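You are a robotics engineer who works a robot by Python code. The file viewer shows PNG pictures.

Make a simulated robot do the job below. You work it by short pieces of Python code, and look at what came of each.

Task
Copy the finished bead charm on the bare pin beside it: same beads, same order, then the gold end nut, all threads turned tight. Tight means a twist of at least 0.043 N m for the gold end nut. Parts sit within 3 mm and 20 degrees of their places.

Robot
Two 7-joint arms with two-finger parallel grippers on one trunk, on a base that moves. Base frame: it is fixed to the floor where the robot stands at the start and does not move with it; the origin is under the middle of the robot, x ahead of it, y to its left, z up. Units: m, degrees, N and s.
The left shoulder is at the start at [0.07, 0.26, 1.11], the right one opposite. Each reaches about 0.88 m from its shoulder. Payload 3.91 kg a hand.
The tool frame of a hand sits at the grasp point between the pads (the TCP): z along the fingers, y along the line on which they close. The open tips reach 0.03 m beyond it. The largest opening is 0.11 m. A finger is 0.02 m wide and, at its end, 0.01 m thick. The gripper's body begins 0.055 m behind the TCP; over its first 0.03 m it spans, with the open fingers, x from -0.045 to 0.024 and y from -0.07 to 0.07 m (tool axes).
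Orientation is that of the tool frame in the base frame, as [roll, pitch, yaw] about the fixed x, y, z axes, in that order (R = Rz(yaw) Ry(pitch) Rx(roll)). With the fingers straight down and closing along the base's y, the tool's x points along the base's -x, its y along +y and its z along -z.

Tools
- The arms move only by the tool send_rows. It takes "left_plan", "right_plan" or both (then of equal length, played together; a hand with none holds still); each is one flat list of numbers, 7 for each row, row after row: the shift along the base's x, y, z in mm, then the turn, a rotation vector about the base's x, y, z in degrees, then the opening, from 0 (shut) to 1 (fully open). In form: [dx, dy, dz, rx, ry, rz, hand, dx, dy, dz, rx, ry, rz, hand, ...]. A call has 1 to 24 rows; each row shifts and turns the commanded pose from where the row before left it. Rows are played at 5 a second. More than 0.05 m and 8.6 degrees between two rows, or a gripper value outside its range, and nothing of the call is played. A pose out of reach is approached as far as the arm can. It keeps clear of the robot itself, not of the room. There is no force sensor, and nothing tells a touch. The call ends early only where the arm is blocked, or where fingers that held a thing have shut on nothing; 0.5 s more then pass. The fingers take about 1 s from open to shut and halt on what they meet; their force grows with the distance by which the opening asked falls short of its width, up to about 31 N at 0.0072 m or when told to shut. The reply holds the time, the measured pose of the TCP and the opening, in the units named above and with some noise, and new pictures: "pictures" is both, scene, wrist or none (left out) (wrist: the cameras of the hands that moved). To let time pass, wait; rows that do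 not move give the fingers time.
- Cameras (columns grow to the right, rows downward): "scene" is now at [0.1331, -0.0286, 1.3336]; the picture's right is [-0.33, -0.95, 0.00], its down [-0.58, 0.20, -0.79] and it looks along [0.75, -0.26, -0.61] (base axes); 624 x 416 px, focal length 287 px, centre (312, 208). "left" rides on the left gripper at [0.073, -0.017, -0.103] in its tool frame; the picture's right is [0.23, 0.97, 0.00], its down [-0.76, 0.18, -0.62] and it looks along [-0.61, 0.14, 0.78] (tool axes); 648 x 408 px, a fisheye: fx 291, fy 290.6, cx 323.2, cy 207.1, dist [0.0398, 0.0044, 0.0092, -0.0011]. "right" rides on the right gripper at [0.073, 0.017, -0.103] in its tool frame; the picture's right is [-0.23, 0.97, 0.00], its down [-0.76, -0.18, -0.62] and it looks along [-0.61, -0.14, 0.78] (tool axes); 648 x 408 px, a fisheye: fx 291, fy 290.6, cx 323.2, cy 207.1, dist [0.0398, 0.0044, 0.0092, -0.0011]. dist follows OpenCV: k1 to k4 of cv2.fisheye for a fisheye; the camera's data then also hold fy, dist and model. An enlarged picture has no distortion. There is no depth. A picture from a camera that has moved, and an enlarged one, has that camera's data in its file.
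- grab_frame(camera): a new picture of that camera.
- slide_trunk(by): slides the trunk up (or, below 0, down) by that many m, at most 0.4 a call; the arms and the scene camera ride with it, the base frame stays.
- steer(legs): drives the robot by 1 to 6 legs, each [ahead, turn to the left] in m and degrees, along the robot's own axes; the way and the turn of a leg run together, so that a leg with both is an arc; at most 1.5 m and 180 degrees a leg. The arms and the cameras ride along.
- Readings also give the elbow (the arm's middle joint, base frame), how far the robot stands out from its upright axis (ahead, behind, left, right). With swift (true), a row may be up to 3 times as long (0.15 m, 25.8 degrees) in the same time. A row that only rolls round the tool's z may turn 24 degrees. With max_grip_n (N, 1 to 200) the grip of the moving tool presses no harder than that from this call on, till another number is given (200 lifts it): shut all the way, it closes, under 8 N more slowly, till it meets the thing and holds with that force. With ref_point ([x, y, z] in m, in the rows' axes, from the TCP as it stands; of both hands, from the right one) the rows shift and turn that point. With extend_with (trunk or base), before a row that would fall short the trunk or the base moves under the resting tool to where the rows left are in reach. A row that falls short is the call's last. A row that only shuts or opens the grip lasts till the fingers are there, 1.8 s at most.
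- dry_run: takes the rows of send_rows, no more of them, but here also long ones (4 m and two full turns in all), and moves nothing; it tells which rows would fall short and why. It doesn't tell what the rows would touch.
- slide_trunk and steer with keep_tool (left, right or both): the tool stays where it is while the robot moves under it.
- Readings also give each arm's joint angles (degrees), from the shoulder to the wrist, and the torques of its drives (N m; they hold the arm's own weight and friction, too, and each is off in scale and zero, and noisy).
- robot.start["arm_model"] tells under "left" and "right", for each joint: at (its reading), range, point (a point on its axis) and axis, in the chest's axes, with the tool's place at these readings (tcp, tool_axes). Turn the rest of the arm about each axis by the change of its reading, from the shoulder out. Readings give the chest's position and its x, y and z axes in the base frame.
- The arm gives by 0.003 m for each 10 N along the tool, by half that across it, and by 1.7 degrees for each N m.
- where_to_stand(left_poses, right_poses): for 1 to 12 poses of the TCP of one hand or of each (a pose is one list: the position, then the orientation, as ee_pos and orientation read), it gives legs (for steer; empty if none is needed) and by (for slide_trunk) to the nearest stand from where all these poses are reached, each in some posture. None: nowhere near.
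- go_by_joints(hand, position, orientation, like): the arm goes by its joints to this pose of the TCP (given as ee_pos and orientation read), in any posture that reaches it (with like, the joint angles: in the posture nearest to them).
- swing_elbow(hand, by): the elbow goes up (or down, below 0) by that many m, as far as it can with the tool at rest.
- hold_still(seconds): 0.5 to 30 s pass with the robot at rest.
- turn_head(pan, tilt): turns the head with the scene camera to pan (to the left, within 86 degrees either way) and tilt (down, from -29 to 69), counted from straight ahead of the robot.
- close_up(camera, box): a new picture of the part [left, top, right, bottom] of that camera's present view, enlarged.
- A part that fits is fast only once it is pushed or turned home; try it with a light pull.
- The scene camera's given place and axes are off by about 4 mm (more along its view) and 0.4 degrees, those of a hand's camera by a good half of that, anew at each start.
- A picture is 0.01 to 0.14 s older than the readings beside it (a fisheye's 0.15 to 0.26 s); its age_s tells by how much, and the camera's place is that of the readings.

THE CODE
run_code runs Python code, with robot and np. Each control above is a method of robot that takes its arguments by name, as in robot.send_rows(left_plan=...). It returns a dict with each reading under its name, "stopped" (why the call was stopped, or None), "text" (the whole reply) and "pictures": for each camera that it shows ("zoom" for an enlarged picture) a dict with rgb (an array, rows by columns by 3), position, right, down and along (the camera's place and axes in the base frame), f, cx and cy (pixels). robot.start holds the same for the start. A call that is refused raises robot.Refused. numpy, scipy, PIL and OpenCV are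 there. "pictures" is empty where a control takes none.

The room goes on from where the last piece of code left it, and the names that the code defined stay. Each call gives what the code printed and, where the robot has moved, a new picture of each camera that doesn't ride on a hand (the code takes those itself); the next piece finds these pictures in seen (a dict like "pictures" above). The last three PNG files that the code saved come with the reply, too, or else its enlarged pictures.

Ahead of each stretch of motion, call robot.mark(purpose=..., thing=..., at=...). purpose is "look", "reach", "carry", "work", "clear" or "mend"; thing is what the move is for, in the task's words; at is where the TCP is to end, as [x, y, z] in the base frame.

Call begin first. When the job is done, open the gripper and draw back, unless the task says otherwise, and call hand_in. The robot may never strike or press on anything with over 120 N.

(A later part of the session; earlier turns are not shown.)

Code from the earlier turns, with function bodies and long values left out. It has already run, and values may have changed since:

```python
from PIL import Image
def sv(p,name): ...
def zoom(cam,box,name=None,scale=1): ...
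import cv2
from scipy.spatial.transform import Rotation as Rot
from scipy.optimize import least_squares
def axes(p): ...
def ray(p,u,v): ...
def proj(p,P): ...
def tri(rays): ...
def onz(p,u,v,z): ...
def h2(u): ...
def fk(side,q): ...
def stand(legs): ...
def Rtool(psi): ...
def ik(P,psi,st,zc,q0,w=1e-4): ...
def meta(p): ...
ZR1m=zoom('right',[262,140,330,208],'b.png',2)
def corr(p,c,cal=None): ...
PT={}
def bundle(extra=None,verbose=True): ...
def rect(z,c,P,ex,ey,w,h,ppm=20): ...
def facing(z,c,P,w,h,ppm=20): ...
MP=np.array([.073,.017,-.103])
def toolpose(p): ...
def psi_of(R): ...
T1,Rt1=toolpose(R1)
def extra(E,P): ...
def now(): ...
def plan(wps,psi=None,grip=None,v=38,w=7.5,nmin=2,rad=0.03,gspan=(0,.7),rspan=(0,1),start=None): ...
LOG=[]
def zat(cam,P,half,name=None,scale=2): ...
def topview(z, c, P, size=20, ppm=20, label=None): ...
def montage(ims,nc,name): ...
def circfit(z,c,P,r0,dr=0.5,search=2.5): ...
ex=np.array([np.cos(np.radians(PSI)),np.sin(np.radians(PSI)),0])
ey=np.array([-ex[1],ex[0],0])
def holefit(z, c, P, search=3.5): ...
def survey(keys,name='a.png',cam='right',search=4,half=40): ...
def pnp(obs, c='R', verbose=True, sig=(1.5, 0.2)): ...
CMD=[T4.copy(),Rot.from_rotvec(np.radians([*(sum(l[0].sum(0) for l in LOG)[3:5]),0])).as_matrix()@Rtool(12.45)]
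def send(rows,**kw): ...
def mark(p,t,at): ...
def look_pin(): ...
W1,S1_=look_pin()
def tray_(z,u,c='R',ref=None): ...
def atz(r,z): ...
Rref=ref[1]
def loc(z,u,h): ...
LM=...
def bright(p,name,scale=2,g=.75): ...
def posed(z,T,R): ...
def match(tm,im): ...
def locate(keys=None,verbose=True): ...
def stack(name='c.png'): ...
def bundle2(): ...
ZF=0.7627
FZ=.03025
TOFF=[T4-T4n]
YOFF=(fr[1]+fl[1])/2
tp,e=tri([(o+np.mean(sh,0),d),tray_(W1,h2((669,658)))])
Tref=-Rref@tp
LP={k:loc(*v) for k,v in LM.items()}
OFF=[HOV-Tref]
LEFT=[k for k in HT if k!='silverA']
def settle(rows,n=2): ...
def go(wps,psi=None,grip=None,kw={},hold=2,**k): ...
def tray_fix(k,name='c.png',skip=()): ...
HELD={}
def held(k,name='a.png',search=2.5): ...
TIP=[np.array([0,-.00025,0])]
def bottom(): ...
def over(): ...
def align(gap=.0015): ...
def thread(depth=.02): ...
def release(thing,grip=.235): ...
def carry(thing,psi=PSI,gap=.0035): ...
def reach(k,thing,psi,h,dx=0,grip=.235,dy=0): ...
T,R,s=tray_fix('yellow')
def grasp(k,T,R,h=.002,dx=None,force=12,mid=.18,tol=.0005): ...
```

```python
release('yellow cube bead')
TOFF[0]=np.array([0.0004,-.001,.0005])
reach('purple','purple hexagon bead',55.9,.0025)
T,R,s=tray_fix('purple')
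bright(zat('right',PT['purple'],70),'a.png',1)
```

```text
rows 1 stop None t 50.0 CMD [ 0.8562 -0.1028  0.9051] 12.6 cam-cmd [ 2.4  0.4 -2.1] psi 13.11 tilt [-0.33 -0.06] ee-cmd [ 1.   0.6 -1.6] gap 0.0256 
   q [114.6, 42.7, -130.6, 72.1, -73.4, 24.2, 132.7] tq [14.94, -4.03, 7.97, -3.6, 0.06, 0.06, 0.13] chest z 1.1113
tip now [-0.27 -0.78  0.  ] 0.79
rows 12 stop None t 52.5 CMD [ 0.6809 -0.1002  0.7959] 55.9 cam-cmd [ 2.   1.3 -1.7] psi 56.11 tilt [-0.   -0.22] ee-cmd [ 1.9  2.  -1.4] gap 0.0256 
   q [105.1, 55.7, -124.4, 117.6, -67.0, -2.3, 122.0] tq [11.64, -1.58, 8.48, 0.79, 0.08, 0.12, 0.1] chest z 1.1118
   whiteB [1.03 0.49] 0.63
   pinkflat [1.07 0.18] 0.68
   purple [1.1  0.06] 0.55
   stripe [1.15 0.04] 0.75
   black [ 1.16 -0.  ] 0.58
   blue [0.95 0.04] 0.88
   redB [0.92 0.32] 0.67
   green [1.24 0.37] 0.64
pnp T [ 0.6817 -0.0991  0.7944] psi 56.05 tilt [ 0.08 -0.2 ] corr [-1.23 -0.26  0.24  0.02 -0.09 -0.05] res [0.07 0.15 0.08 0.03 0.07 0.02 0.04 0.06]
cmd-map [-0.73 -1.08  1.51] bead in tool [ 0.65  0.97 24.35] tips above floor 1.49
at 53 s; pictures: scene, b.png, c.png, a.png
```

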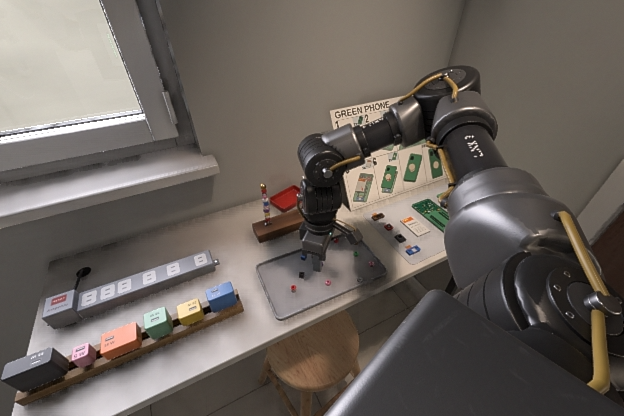

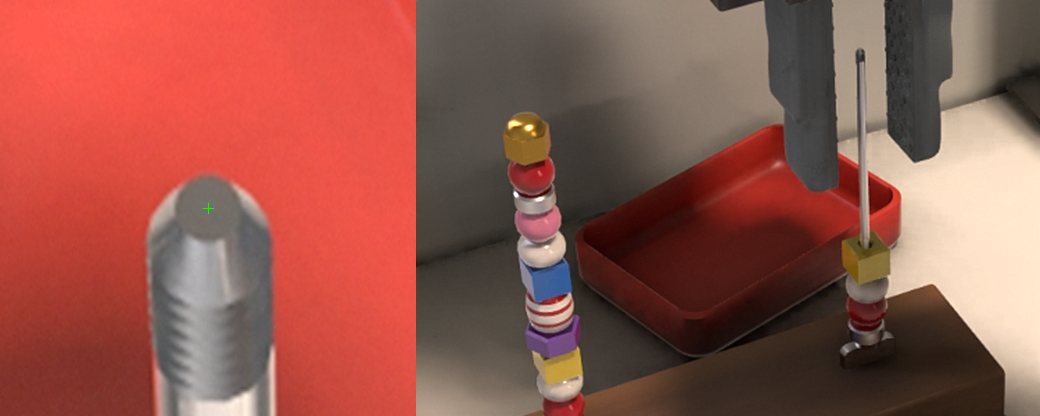

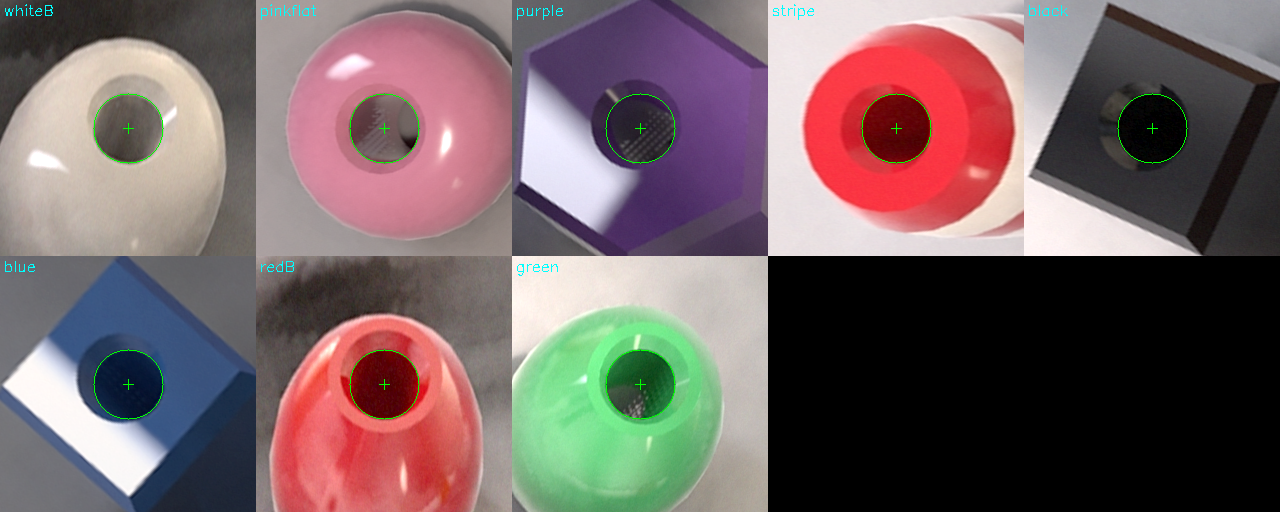

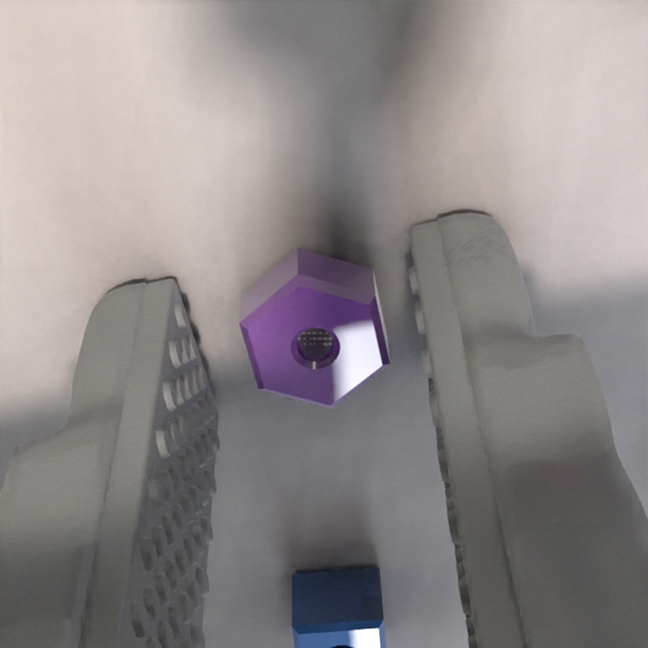

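```python
LOBS=[]
def locate(keys=None,verbose=True):
    T,R=now(); Tg=CMD[0]-OFF[0]; ob=[];sc=[];rec={}
    pic=corr(robot.grab_frame(camera='right')['pictures']['right'],'R')
    for k in keys or LM:
        u=proj(pic,LP[k]-Tg+T)
        if not(20<u[0]<630 and 4<u[1]<400): continue
        z=zat('right',LP[k]-Tg+T,45); zp=posed(z,Tg,R); sz=12 if k[:2]=='bc' else 6
        tm=rect(posed(LM[k][0],Tref,Rref),'R',loc(LM[k][0],LM[k][1],LP[k][2]),[0,-1,0],[-1,0,0],sz,sz,10); im=rect(zp,'R',LP[k],[0,-1,0],[-1,0,0],sz+10,sz+10,10)
        dx,dy,s=match(tm,im); sc.append((k,round(s,2)))
        if s>.55: u=proj(corr(zp,'R'),LP[k]+np.array([-dy,-dx,0])*1e-4); ob.append((z,u,LP[k]+T-Tg)); rec[k]=(z,u)
    if verbose: print(sc)
    T2,R2=pnp(ob,verbose=verbose,sig=(3,.25)); LOBS.append((rec,T2-T+Tg,R2,R)); return T2-T+Tg,R2
def seetip(name='c.png'):
    rec,Tl,Rl,_=LOBS[-1]; T,R=now(); z0=zat('right',T-Tl,40); z=posed(z0,Tl,Rl)
    Q,r=circfit(z,'R',TIP[0],.8,.05,1.2); print('tip now',(Q*1000).round(2),round(r,2)); rec['tip']=(z0,proj(corr(z,'R'),Q))
    a=topview(z,'R',Q,10,40)
    if name: Image.fromarray(a).save(name)
    return Q,a
def release(thing,grip=.235):
    mark('clear',thing,CMD[0]); send([[0,0,0,0,0,0,grip]])
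    locate(verbose=False); Q,a=seetip(None); s=zoom('scene',[250,170,325,220])['rgb']
    Image.fromarray(np.hstack([cv2.resize(a,(416,416)),np.clip(s*1.3,0,255).astype(np.uint8)])).save('b.png'); return Q
grasp('purple',T,R,h=None,tol=.0012)
carry('purple hexagon bead',psi=42.6,gap=.023)
seetip()
```

```text
rows 1 stop None t 53.8 CMD [ 0.6809 -0.1002  0.7959] 55.9 cam-cmd [ 1.3  0.6 -0.8] psi 56.19 tilt [ 0.01 -0.15] ee-cmd [ 1.7  1.2 -1.2] gap 0.015 
   q [105.2, 55.9, -124.4, 117.7, -67.1, -2.3, 122.0] tq [11.11, -2.59, 8.94, -0.26, 0.09, 0.08, 0.12] chest z 1.1118
held hole in tool [ 1.02  0.07 24.35] moved [0.37 0.08 0.  ] score 0.37
rows 14 stop None t 56.7 CMD [ 0.8569 -0.1022  0.9717] 42.6 cam-cmd [ 0.3  2.3 -1.7] psi 42.88 tilt [-0.12 -0.11] ee-cmd [ 0.1  2.1 -2.1] gap 0.015 
   q [122.1, 39.8, -134.0, 69.9, -77.9, 30.2, 100.2] tq [14.68, -4.44, 7.57, -4.27, 0.06, 0.02, 0.1] chest z 1.1099
held hole in tool [ 1.05  0.06 24.35] moved [ 0.03 -0.01  0.  ] score 0.44
[('bc1', 0.83), ('bc2', 0.96), ('bc3', 0.9), ('n1', 0.71), ('n2', 0.63), ('n3', 0.47), ('b1', 0.53), ('b2', 0.72), ('b3', 0.53)]
pnp T [ 0.8584 -0.0996  0.9683] psi 42.99 tilt [-0.05  0.15] corr [ 1.2   0.23 -1.78  0.26 -0.08  0.11] res [0.1  0.12 0.09 0.05 0.08 0.33]
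bead bottom rel tip [ 1.17  0.28 21.22] off [ 0.8547 -0.1029  0.9188]
tip now [-0.91  0.31  0.  ] 0.61
at 57 s; pictures: scene, a.png, b.png, c.png
```

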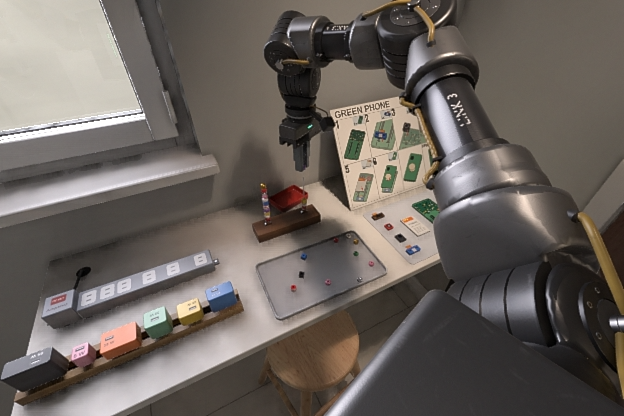

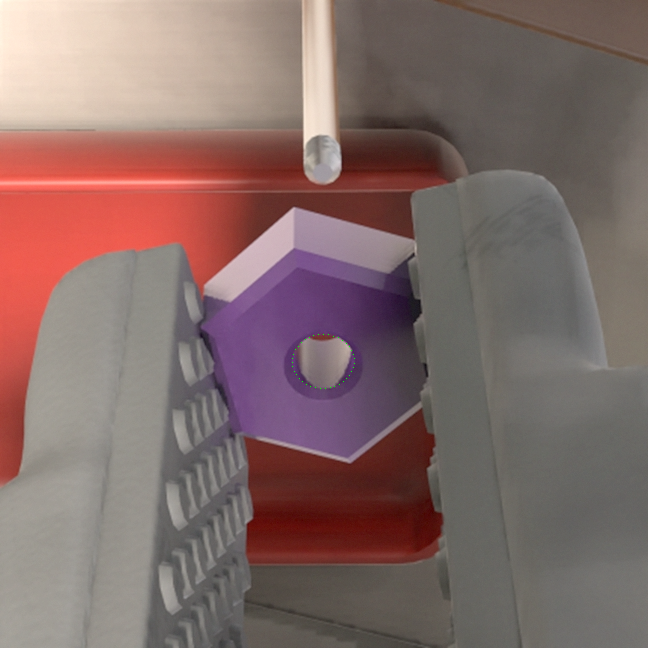

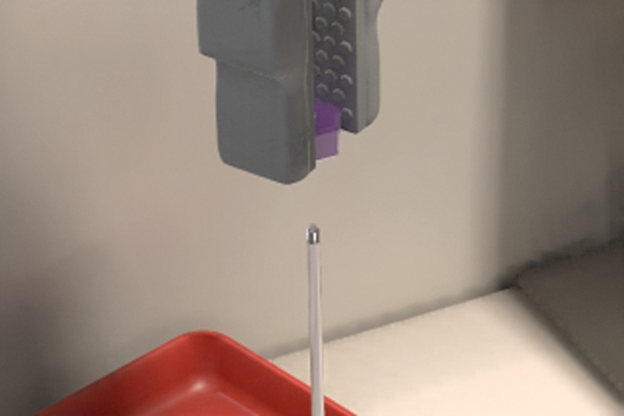

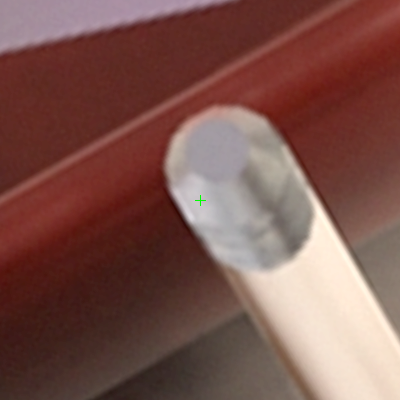

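```python
W3,S3=look_pin(); bright(W3,'a.png',2); bright(S3,'b.png',2)
T,R=now(); WM3=zat('right',LP['b2']-LOBS[-1][1]+T,60); bright(WM3,'c.png',2)
```

```text
at 57 s; pictures: a.png, b.png, c.png
```

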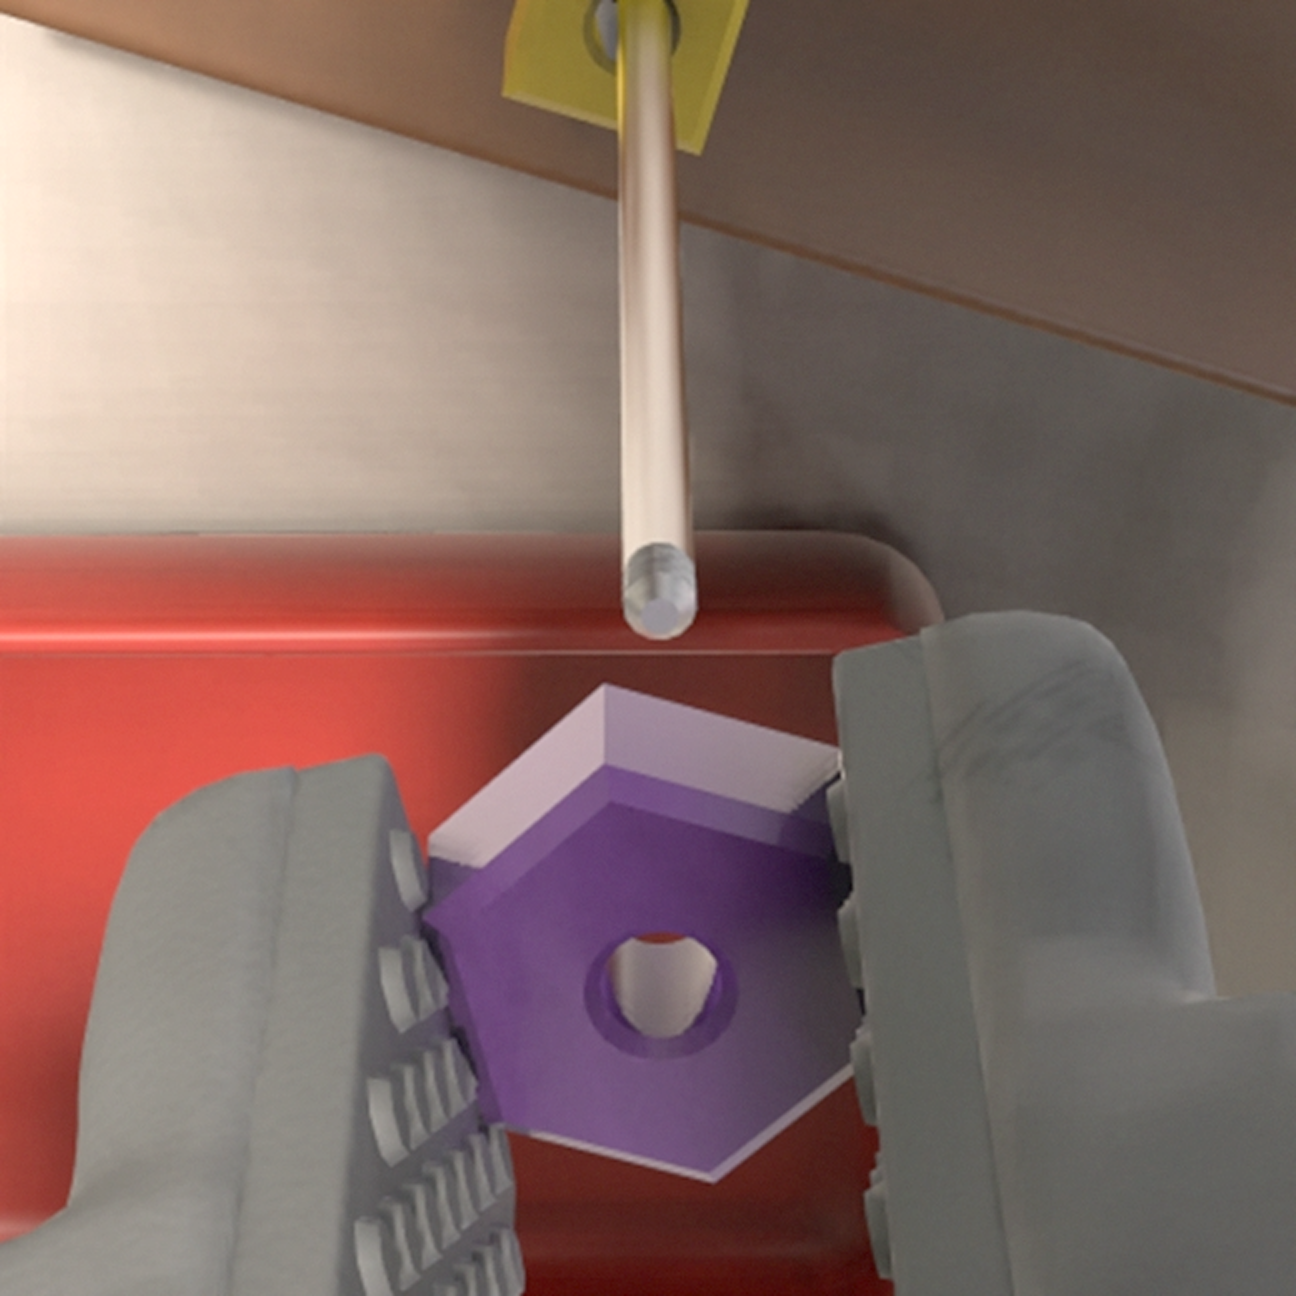

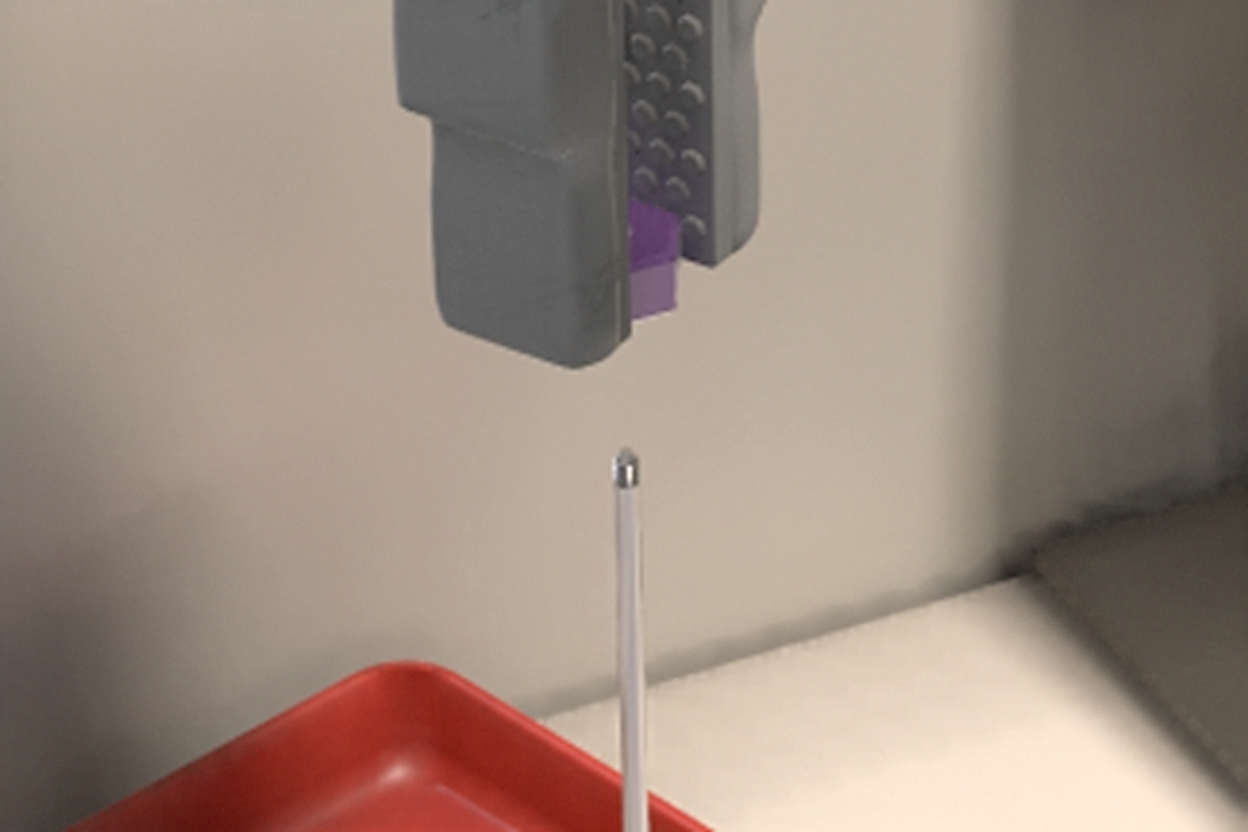

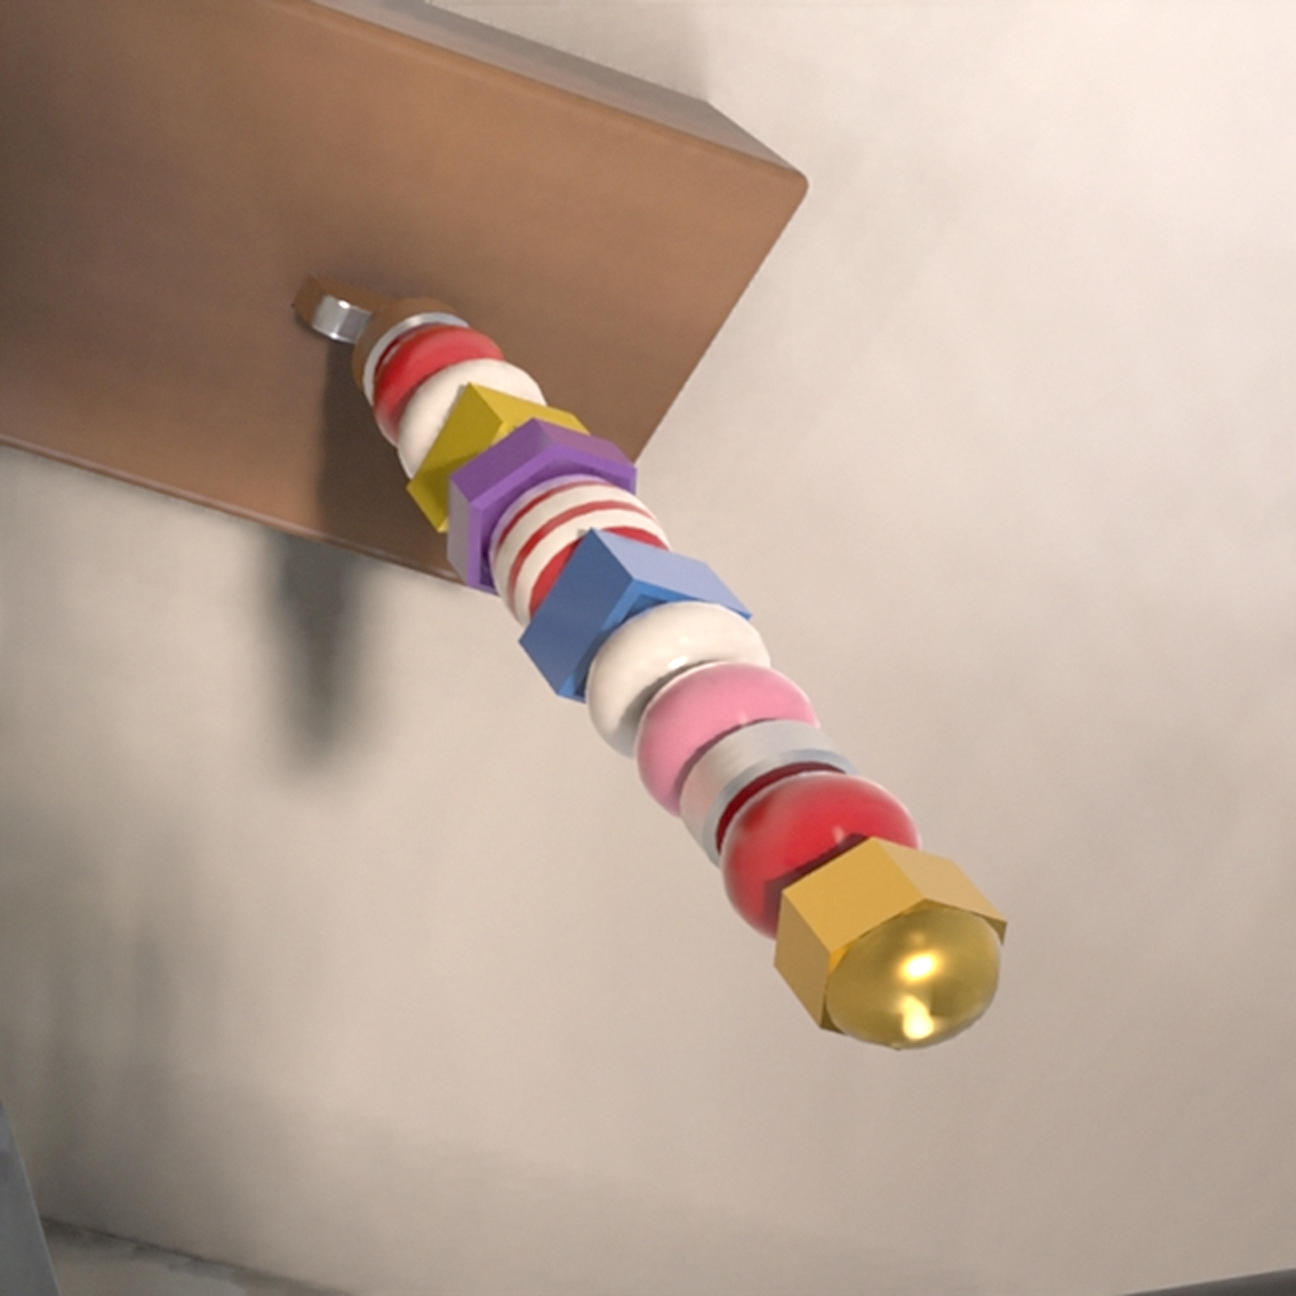

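```python
def twoview(W,S,wt,st,pairs):
    rf=toolpose(W); sh=[]
    for wu,su,z in pairs:
        P=atz(tray_(W,h2(wu)),z); o,d=tray_(S,h2(su),'S',rf); v=P-o; sh.append(v-d*(v@d)); print('  ',(P*1000).round(2),(sh[-1]*1000).round(2))
    o,d=tray_(S,h2(st),'S',rf); t,e=tri([(o+np.mean(sh,0),d),tray_(W,h2(wt))]); t=atz(tray_(W,h2(wt)),t[2]); print('tip in tool',t*1000,e); return t,rf[1]
tp3,Rr3=twoview(W3,S3,(659,613),(625.5,452.5),[((385,753),(714,268),FZ),((834,657),(631,333),FZ),((605,684),(676,308),bottom()[2]-.0008)])
print('bottom rel tip',Rr3@(bottom()-tp3)*1000)
rec=LOBS[-1][0]
for k,u in dict(n1=(774,964),n2=(783,889),n3=(873,837),b1=(706,563),b2=(557,694),b3=(519,642)).items(): rec[k]=(WM3,h2(u))
rec['tip']=(W3,h2((659,613)))
rec0={k:(v[0],v[1]) for k,v in LM.items()}; rec0['tip']=(W1,h2((669,658)))
recM={k:(ZR1m,h2(u)) for k,u in dict(n2=(566,938),n3=(658,941),b1=(728,602),bc3=(1126,34)).items()}
def lbundle(sts,depths):
    names=list(LM); D=[{k:tray_(*v) for k,v in s[0].items()} for s in sts]
    def f(x):
        P={k:x[3*i:3*i+3]*1e-3 for i,k in enumerate(names)};P['tip']=np.zeros(3);X=x[3*len(names):].reshape(-1,6);out=[];f.poses=[]
        for s,d,e,dep in zip(sts,D,X,depths):
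            R=Rot.from_rotvec(np.radians(e[3:])).as_matrix()@s[3];T=s[1]+e[:3]*1e-3;f.poses.append((T,R))
            for k,(o,v) in d.items(): out+=list(np.cross(P[k]-T-R@o,R@v)*1000/(.2 if k[:2]=='bc' else .07))
            out+=list(e[3:]/.15)+list(e[:3]/5)
            if dep: out.append(((R.T@(-T))[2]-dep)*1000/.3)
        out+=[(P[k][2]-LM[k][2])*1000/1.5 for k in names]+[(P['n1'][2]-P['n2'][2])*2e4,(P['n1'][2]-P['n3'][2])*2e4,(P['b1'][2]-P['b3'][2])*2e4,(P['bc1'][2]-P['bc3'][2])*3e3,(P['bc1'][2]-P['bc2'][2])*3e3]
        f.P=P; return np.array(out)
    s=least_squares(f,np.r_[np.concatenate([LP[k]*1000 for k in names]),np.zeros(6*len(sts))],loss='soft_l1',f_scale=2);f(s.x)
    print('rms',np.sqrt((s.fun**2).mean()))
    for k in names: print(k,(f.P[k]*1000).round(2),((f.P[k]-LP[k])*1000).round(2))
    for T,R in f.poses: print((T*1000).round(2),round(psi_of(R),2),np.degrees(R[:2,2]).round(2))
    return f.P,f.poses
Pl,poses=lbundle([(rec0,Tref,Rref,Rref),LOBS[-1],(recM,T1-PT['tip'],Rt1,Rt1)],[tp[2],tp3[2],None])
print('bottom rel tip',(poses[1][0]+poses[1][1]@bottom())*1000)
```

```text
[ 9.55 -8.31 30.25] [-0.51 -0.58 -1.23]
   [ 9.5   8.41 30.25] [-0.49 -0.32 -0.85]
   [10.03  0.07 30.95] [-0.47 -0.54 -1.12]
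tip in tool [ 2.501   0.6326 52.1525] [0.00022558106041955524, 0.0002255810604195563]
bottom rel tip [ 1.4943  0.6118 20.4022]
rms 10.396184479526996
bc1 [ -17.3   -43.78 -129.7 ] [ 0.79 -0.   -0.7 ]
bc2 [  35.88  -32.07 -129.76] [ 0.53 -0.03 -0.76]
bc3 [ -57.92  139.11 -129.57] [ 1.2  -1.09 -0.57]
n1 [-18.83 102.03  -5.52] [ 2.81 -0.55 -0.52]
n2 [-26.71 102.24  -5.52] [ 1.82 -2.38 -0.52]
n3 [-28.53 109.25  -5.52] [ 1.32 -2.46 -0.52]
b1 [-30.58 111.09 -54.4 ] [ 0.07 -2.61  1.6 ]
b2 [-17.32  99.5  -40.48] [-0.64 -4.17  4.22]
b3 [-16.32 101.77 -54.39] [ 0.13 -2.28  1.61]
[ 2.13 -1.29 44.85] 12.99 [-0.51  0.17]
[ 1.44  1.35 52.35] 42.95 [ 0.56 -0.13]
[-178.93  106.63  206.9 ] 29.29 [-0.02 -0.25]
bottom rel tip [ 0.9439  0.61   20.5967]
at 57 s; pictures: none, as the robot has not moved
```

```python
for k,u in dict(n1=(783,889),n2=(873,837),n3=(950,860)).items(): rec[k]=(WM3,h2(u))
Pl,poses=lbundle([(rec0,Tref,Rref,Rref),LOBS[-1],(recM,T1-PT['tip'],Rt1,Rt1)],[tp[2],tp3[2],None])
print('bottom rel tip',(poses[1][0]+poses[1][1]@bottom())*1000)
```

```text
rms 0.6347136811731261
bc1 [ -18.18  -43.69 -129.27] [-0.1   0.09 -0.27]
bc2 [  35.11  -31.98 -129.21] [-0.24  0.05 -0.21]
bc3 [ -58.81  140.5  -129.38] [ 0.31  0.31 -0.38]
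n1 [-21.83 101.7   -4.29] [-0.19 -0.88  0.71]
n2 [-28.51 103.8   -4.27] [ 0.01 -0.83  0.73]
n3 [-29.96 110.77  -4.32] [-0.11 -0.93  0.68]
b1 [-30.72 112.91 -55.46] [-0.07 -0.78  0.54]
b2 [-16.25 103.97 -45.81] [ 0.43  0.3  -1.11]
b3 [-16.41 103.57 -55.46] [ 0.03 -0.48  0.54]
[-0.07 -1.33 47.7 ] 12.98 [-0.06  0.19]
[ 2.19  1.06 52.53] 42.87 [-0.08  0.1 ]
[-179.18  108.13  206.65] 29.31 [-0.08 -0.21]
bottom rel tip [ 1.3386  0.447  20.7881]
at 57 s; pictures: none, as the robot has not moved
```

```python
LP.update({k:Pl[k] for k in LM}); Tref,Rref=poses[0]
TS=[(rec0,*poses[0]),(dict(rec),*poses[1])]; TIP[0]=np.zeros(3)
def locate(keys=None,verbose=True):
    T,R=now(); Tg=CMD[0]-OFF[0]; ob=[];sc=[];rec={}
    pic=corr(robot.grab_frame(camera='right')['pictures']['right'],'R')
    tr,Tt,Rt=min(TS,key=lambda s:np.linalg.norm(s[1]+s[2]@MP-Tg-R@MP))
    for k in keys or LM:
        u=proj(pic,LP[k]-Tg+T)
        if k not in tr or not(20<u[0]<630 and 4<u[1]<400): continue
        z=zat('right',LP[k]-Tg+T,45); zp=posed(z,Tg,R); sz=12 if k[:2]=='bc' else 5
        zt=posed(tr[k][0],Tt,Rt); tm=rect(zt,'R',onz(corr(zt,'R'),*tr[k][1],LP[k][2]),[0,-1,0],[-1,0,0],sz,sz,10); im=rect(zp,'R',LP[k],[0,-1,0],[-1,0,0],sz+8,sz+8,10)
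        dx,dy,s=match(tm,im); sc.append((k,round(s,2)))
        if s>.55: u=proj(corr(zp,'R'),LP[k]+np.array([-dy,-dx,0])*1e-4); ob.append((z,u,LP[k]+T-Tg)); rec[k]=(z,u)
    if verbose: print(sc)
    T2,R2=pnp(ob,verbose=verbose,sig=(3,.25)); LOBS.append((rec,T2-T+Tg,R2,R)); return T2-T+Tg,R2
go([CMD[0]+[-.0013,-.0002,-.0176]],v=9)
over()
```

```text
rows 4 stop None t 57.7 CMD [ 0.8556 -0.1024  0.9541] 42.6 cam-cmd [ 0.9  1.4 -3. ] psi 42.85 tilt [-0.12  0.01] ee-cmd [ 0.9  1.  -1.7] gap 0.015 
   q [120.4, 41.0, -133.2, 71.3, -76.5, 28.3, 101.5] tq [15.18, -4.74, 7.49, -4.05, 0.02, 0.05, 0.1] chest z 1.1099
[('bc1', 0.9), ('bc2', 0.98), ('bc3', 0.98), ('n1', 0.91), ('n2', 0.86), ('n3', 0.9), ('b1', 0.96), ('b2', 0.93), ('b3', 0.95)]
pnp T [ 0.8576 -0.1013  0.9483] psi 42.89 tilt [-0.03  0.22] corr [ 1.13 -0.32 -2.86  0.21 -0.1   0.04] res [0.05 0.07 0.07 0.05 0.03 0.02 0.12 0.15 0.11]
bead bottom rel tip [ 0.   -0.58  2.54] off [ 0.8548 -0.1024  0.9199]
at 58 s; pictures: scene, 733_zoom.png, 735_zoom.png, 737_zoom.png
```

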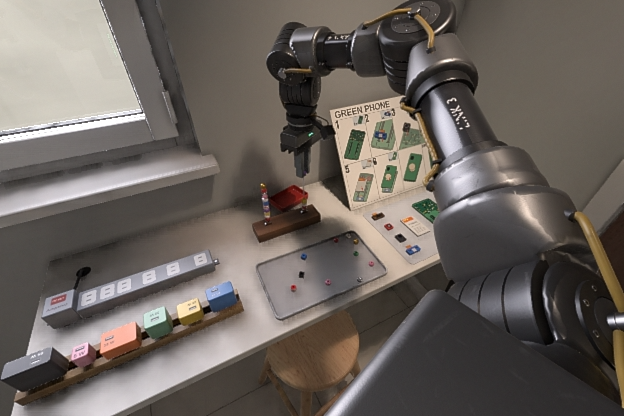

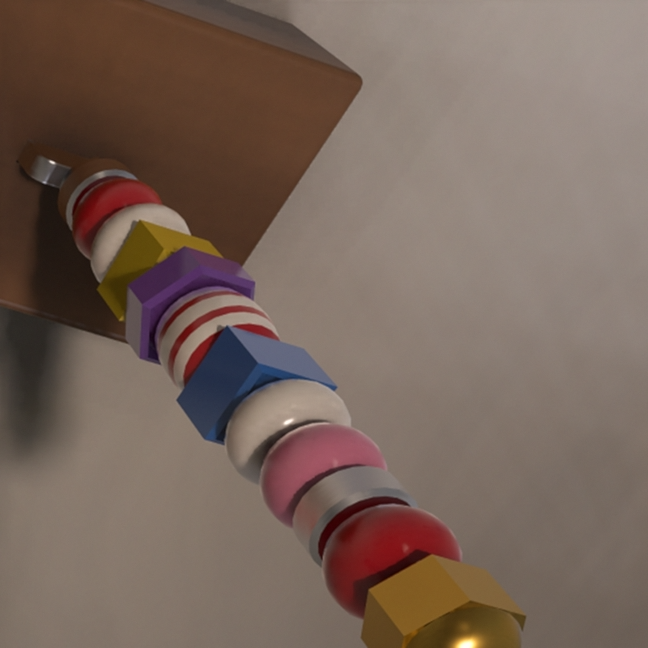

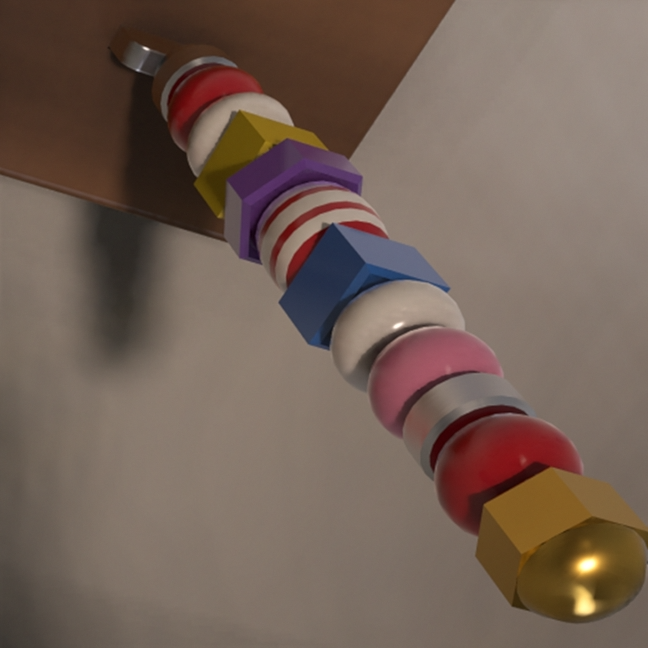

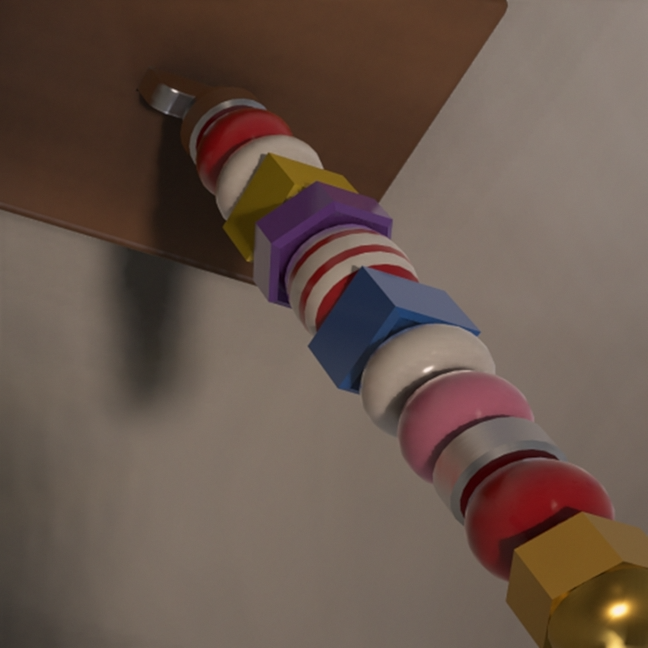

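```python
OFF[0]=np.array([.8555,-.1026,.9182])
thread(.04)
```

```text
rows 10 stop None t 59.8 CMD [ 0.8556 -0.1018  0.9116] 42.6 cam-cmd [ 2.1  2.4 -2.5] psi 42.93 tilt [-0.09 -0.07] ee-cmd [ 0.2  1.8 -0.7] gap 0.015 
   q [116.5, 42.0, -133.4, 73.1, -71.7, 25.7, 104.3] tq [14.82, -4.22, 7.95, -4.38, 0.1, 0.07, 0.08] chest z 1.11
[('bc1', 0.81), ('bc2', 0.97), ('bc3', 0.97), ('n1', 0.67), ('n2', 0.61), ('n3', 0.2), ('b1', 0.95), ('b2', 0.72), ('b3', 0.87)]
pnp T [ 0.8578 -0.1     0.9078] psi 42.99 tilt [0.32 0.84] corr [ 0.13 -0.58 -1.39  0.91 -0.41  0.06] res [0.13 0.16 0.12 1.27 3.61 0.71 0.16 0.57]
bead bottom rel tip [ -0.4   -0.01 -39.73] off [ 0.8554 -0.102   0.9196]
at 60 s; pictures: scene, a.png, b.png
```

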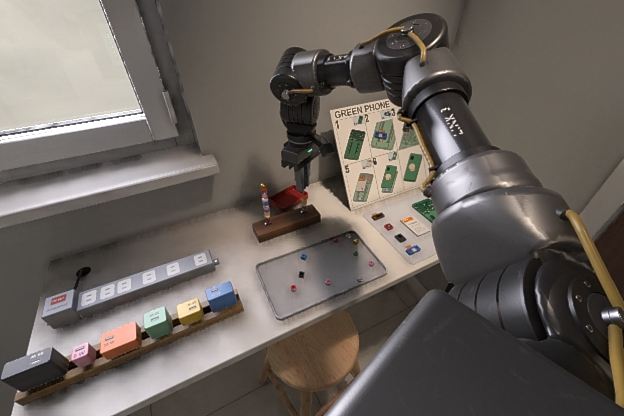

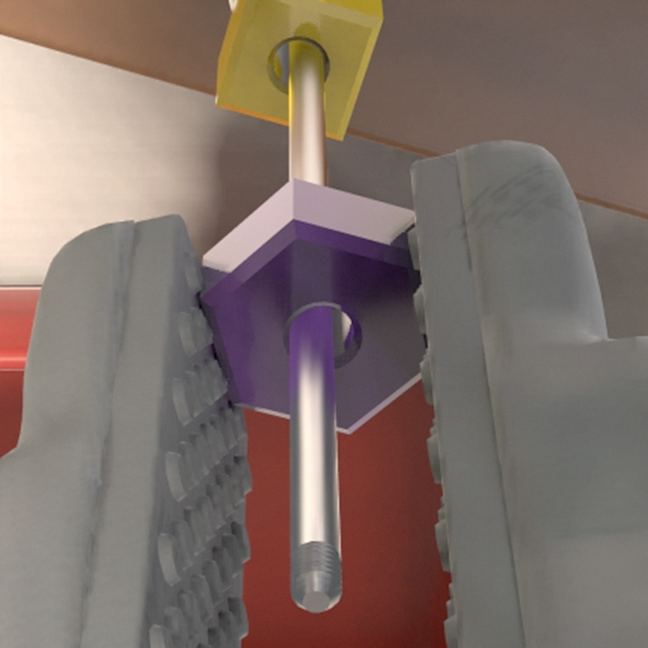

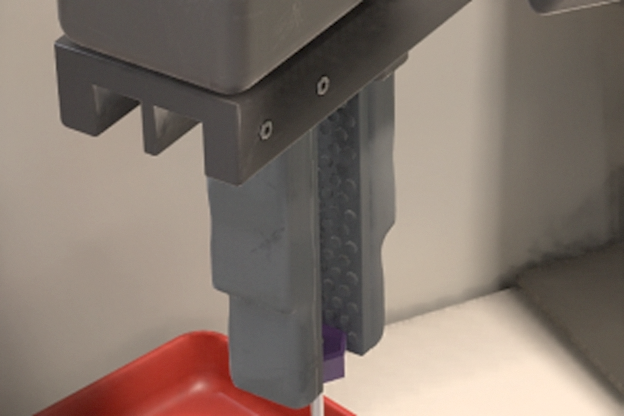

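```python
release('purple hexagon bead')
TOFF[0]=np.array([-0.0003,-.0014,.0013])
reach('stripe','red and white striped bead',45,.0025)
T,R,s=tray_fix('stripe')
bright(zat('right',PT['stripe'],70),'a.png',1)
```

```text
rows 1 stop None t 60.6 CMD [ 0.8556 -0.1018  0.9116] 42.6 cam-cmd [ 1.9  1.4 -2.1] psi 42.73 tilt [-0.04 -0.04] ee-cmd [ 1.4  1.  -1.8] gap 0.0262 
   q [116.5, 41.9, -133.4, 73.0, -71.7, 25.8, 104.2] tq [15.06, -4.25, 7.84, -4.06, 0.02, 0.11, 0.1] chest z 1.11
tip now [-0.64 -1.16  0.  ] 0.81
rows 15 stop None t 63.8 CMD [ 0.6248 -0.0223  0.7967] 45.0 cam-cmd [ 0.8  1.8 -0.4] psi 45.04 tilt [ 0.15 -0.22] ee-cmd [0.2 1.2 0.5] gap 0.0262 
   q [103.2, 42.5, -121.9, 125.2, -65.9, -4.9, 153.1] tq [12.08, -1.16, 7.72, 0.3, -0.03, 0.03, 0.07] chest z 1.1104
   silverB [ 0.79 -0.13] 0.37
   whiteB [ 1.74 -0.45] 0.45
   pinkflat [ 0.96 -0.09] 0.68
   stripe [1.04 0.22] 0.65
   black [1.18 0.07] 0.62
   blue [1.28 0.  ] 0.73
   redB [ 1.54 -0.27] 0.45
   green [ 1.52 -0.52] 0.56
pnp T [ 0.6249 -0.0206  0.7959] psi 45.01 tilt [ 0.15 -0.18] corr [-0.8  -0.05 -0.39  0.04 -0.01 -0.04] res [0.04 0.1  0.06 0.05 0.08 0.04 0.07]
cmd-map [-0.05 -1.73  0.83] bead in tool [ 0.05 -0.34 19.79] tips above floor 2.97
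at 64 s; pictures: scene, b.png, c.png, a.png
```

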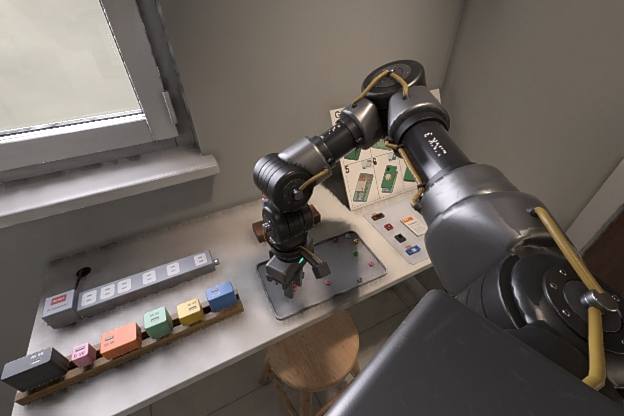

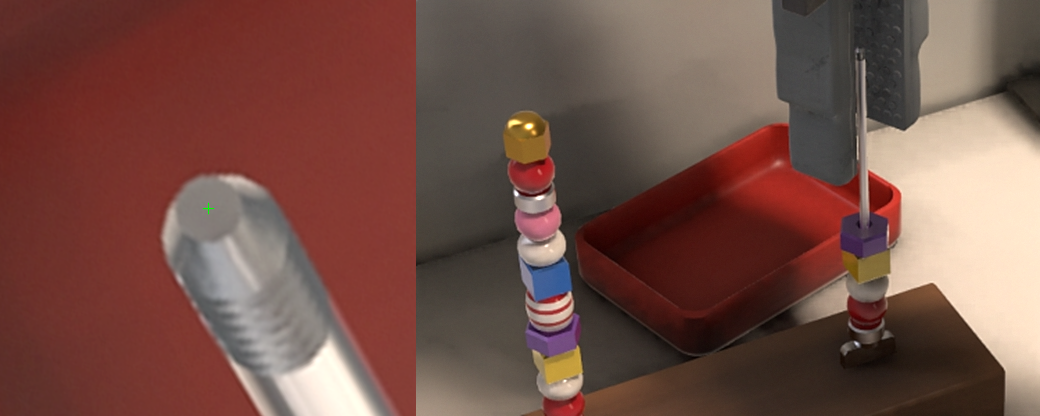

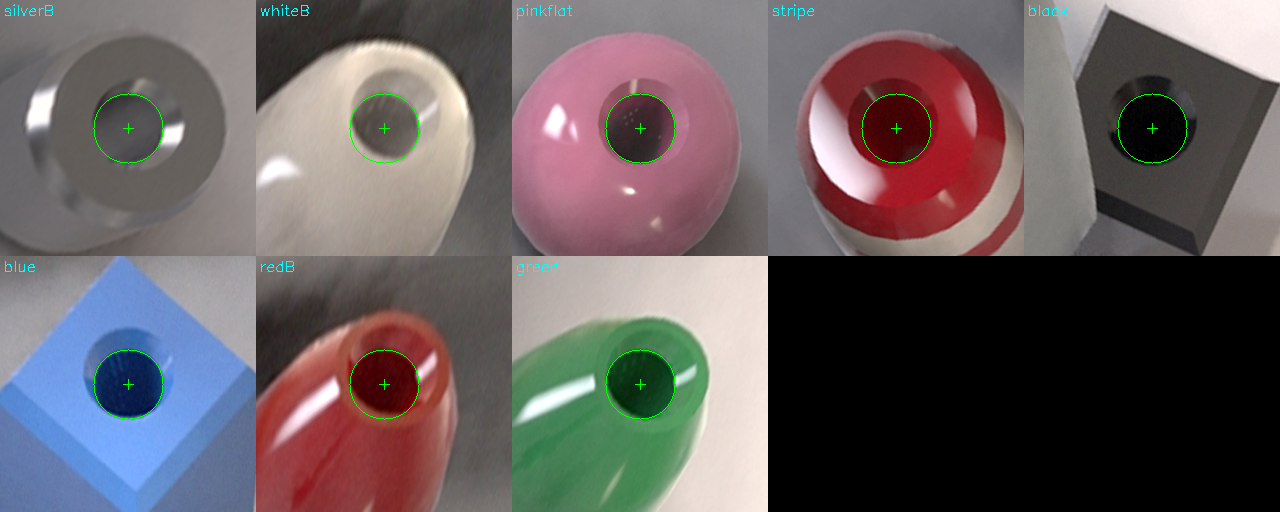

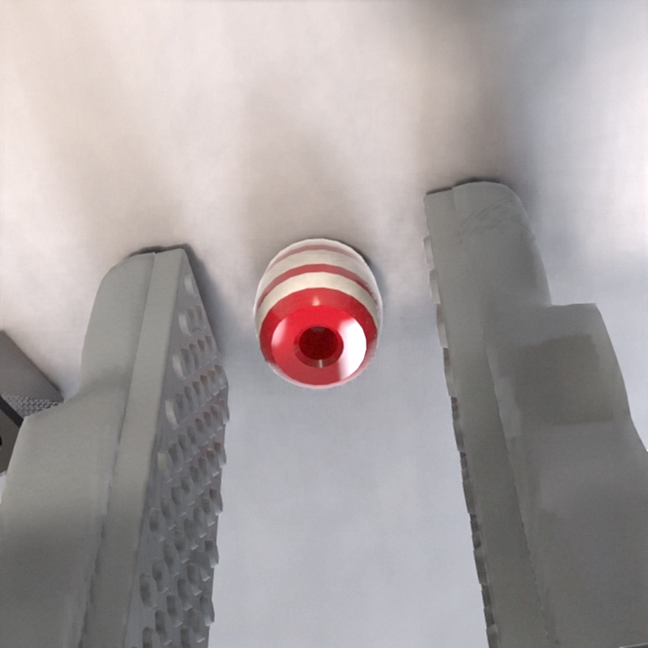

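```python
OFF[0]=np.array([.8560,-.1024,.9176])
grasp('stripe',T,R,h=None)
carry('red and white striped bead')
def stackview(h,name='c.png',half=60):
    rec,Tl,Rl,_=LOBS[-1]; T,R=now(); P=np.array([0,0,h]); z=posed(zat('right',T-Tl+P,half),Tl,Rl)
    im=rect(z,'R',P,-ey,-ex,30,30,20).astype(float); Image.fromarray(np.clip(255*(im/np.percentile(im,99.5))**.7,0,255).astype(np.uint8)).save(name)
stackview(-.07)
```

```text
rows 1 stop None t 65.7 CMD [ 0.6248 -0.0223  0.7967] 45.0 cam-cmd [ 1.3  1.6 -0.5] psi 45.06 tilt [ 0.11 -0.29] ee-cmd [0.6 1.  0.4] gap 0.0137 
   q [103.1, 42.5, -121.9, 125.1, -66.0, -4.8, 153.0] tq [12.48, -0.95, 8.3, 0.81, 0.03, 0.11, 0.11] chest z 1.1104
held hole in tool [-0.01 -0.12 19.79] moved [-0.06 -0.11  0.  ] score 0.48
rows 16 stop None t 69.0 CMD [ 0.856  -0.1023  0.9543] 12.6 cam-cmd [ 1.4 -0.4 -2.4] psi 13.07 tilt [-0.09  0.17] ee-cmd [ 0.9  0.4 -0.6] gap 0.0137 
   q [119.5, 41.6, -130.7, 70.6, -78.5, 27.1, 130.1] tq [15.24, -4.0, 7.95, -3.68, 0.02, 0.12, 0.09] chest z 1.1107
held hole in tool [ 0.03 -0.11 19.79] moved [0.04 0.01 0.  ] score 0.49
[('bc1', 0.94), ('bc2', 0.99), ('bc3', 0.97), ('n1', 0.94), ('n2', 0.9), ('n3', 0.94), ('b1', 0.95), ('b2', 0.95), ('b3', 0.95)]
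pnp T [ 0.8576 -0.1039  0.9514] psi 13.06 tilt [0.02 0.2 ] corr [ 0.26 -1.28 -0.45  0.03 -0.11 -0.  ] res [0.03 0.03 0.1  0.05 0.14 0.07 0.27 0.11 0.04]
bead bottom rel tip [ 0.23 -1.16  3.05] off [ 0.8557 -0.1011  0.9181]
at 69 s; pictures: scene, a.png, b.png, c.png
```

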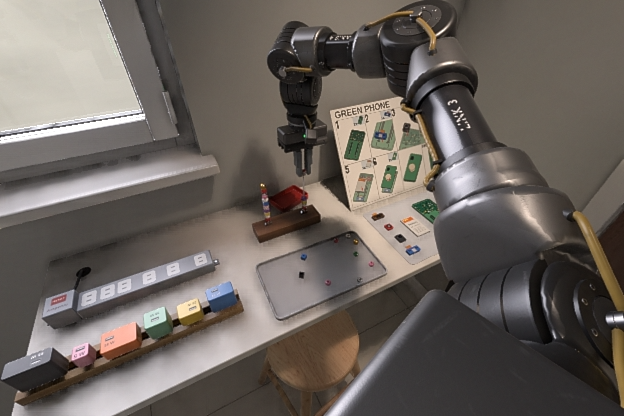

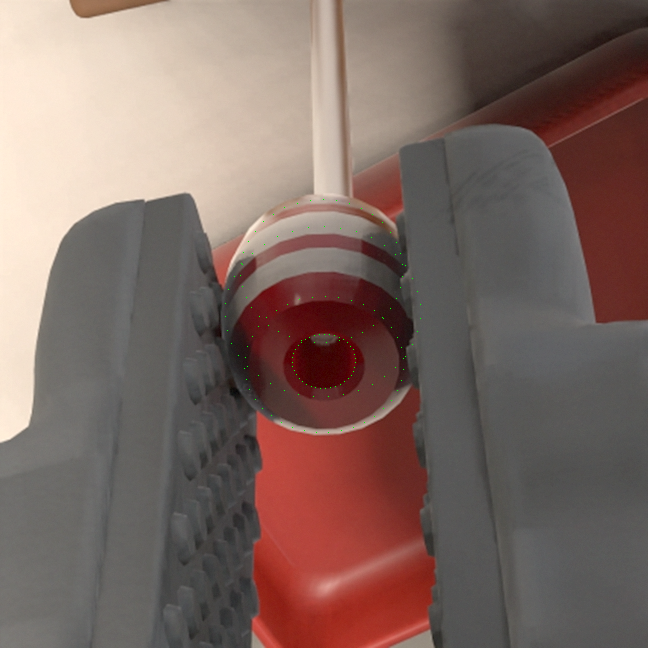

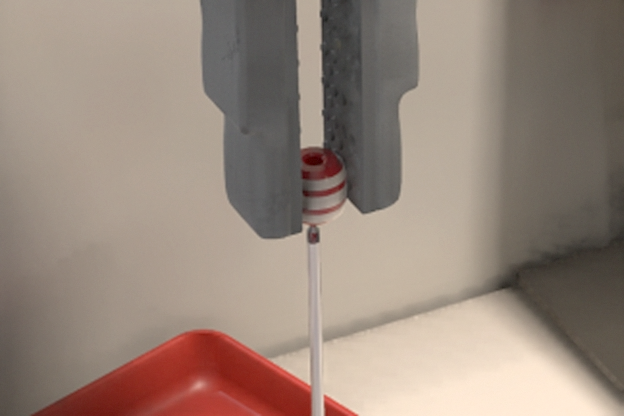

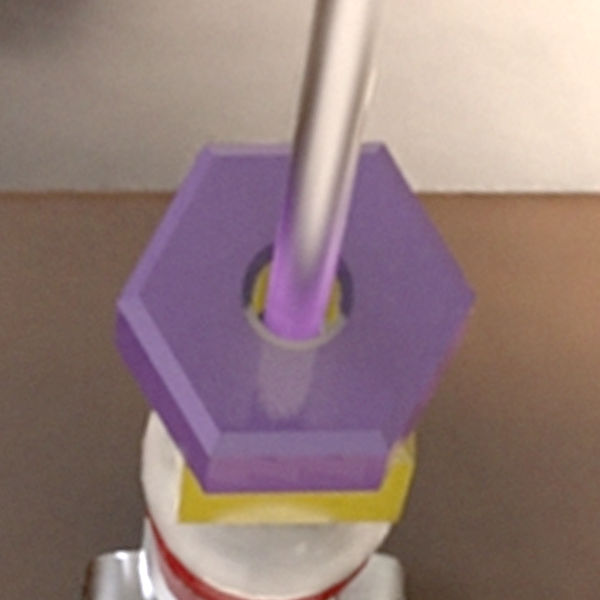

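```python
HELD['e'][1]=-.001
thread(.025)
```

```text
rows 8 stop None t 70.7 CMD [ 0.8557 -0.1013  0.9262] 12.6 cam-cmd [-0.3  1.  -2.2] psi 13.16 tilt [-0.16  0.07] ee-cmd [-0.5  1.7 -1.7] gap 0.0137 
   q [117.5, 42.2, -131.9, 72.8, -74.3, 25.9, 132.9] tq [14.77, -3.78, 7.92, -4.16, 0.06, 0.11, 0.07] chest z 1.1112
[('bc1', 0.92), ('bc2', 0.97), ('bc3', 0.97), ('n1', 0.83), ('n2', 0.7), ('n3', 0.87), ('b1', 0.95), ('b2', 0.81), ('b3', 0.93)]
pnp T [ 0.8546 -0.1     0.923 ] psi 13.12 tilt [0.1  0.29] corr [-0.87  0.27 -1.06  0.22 -0.26 -0.03] res [0.05 0.04 0.12 0.03 0.08 0.08 0.1  0.27 0.11]
bead bottom rel tip [ -1.09   1.44 -25.6 ] off [ 0.8569 -0.1027  0.9187]
at 71 s; pictures: scene, a.png, b.png
```

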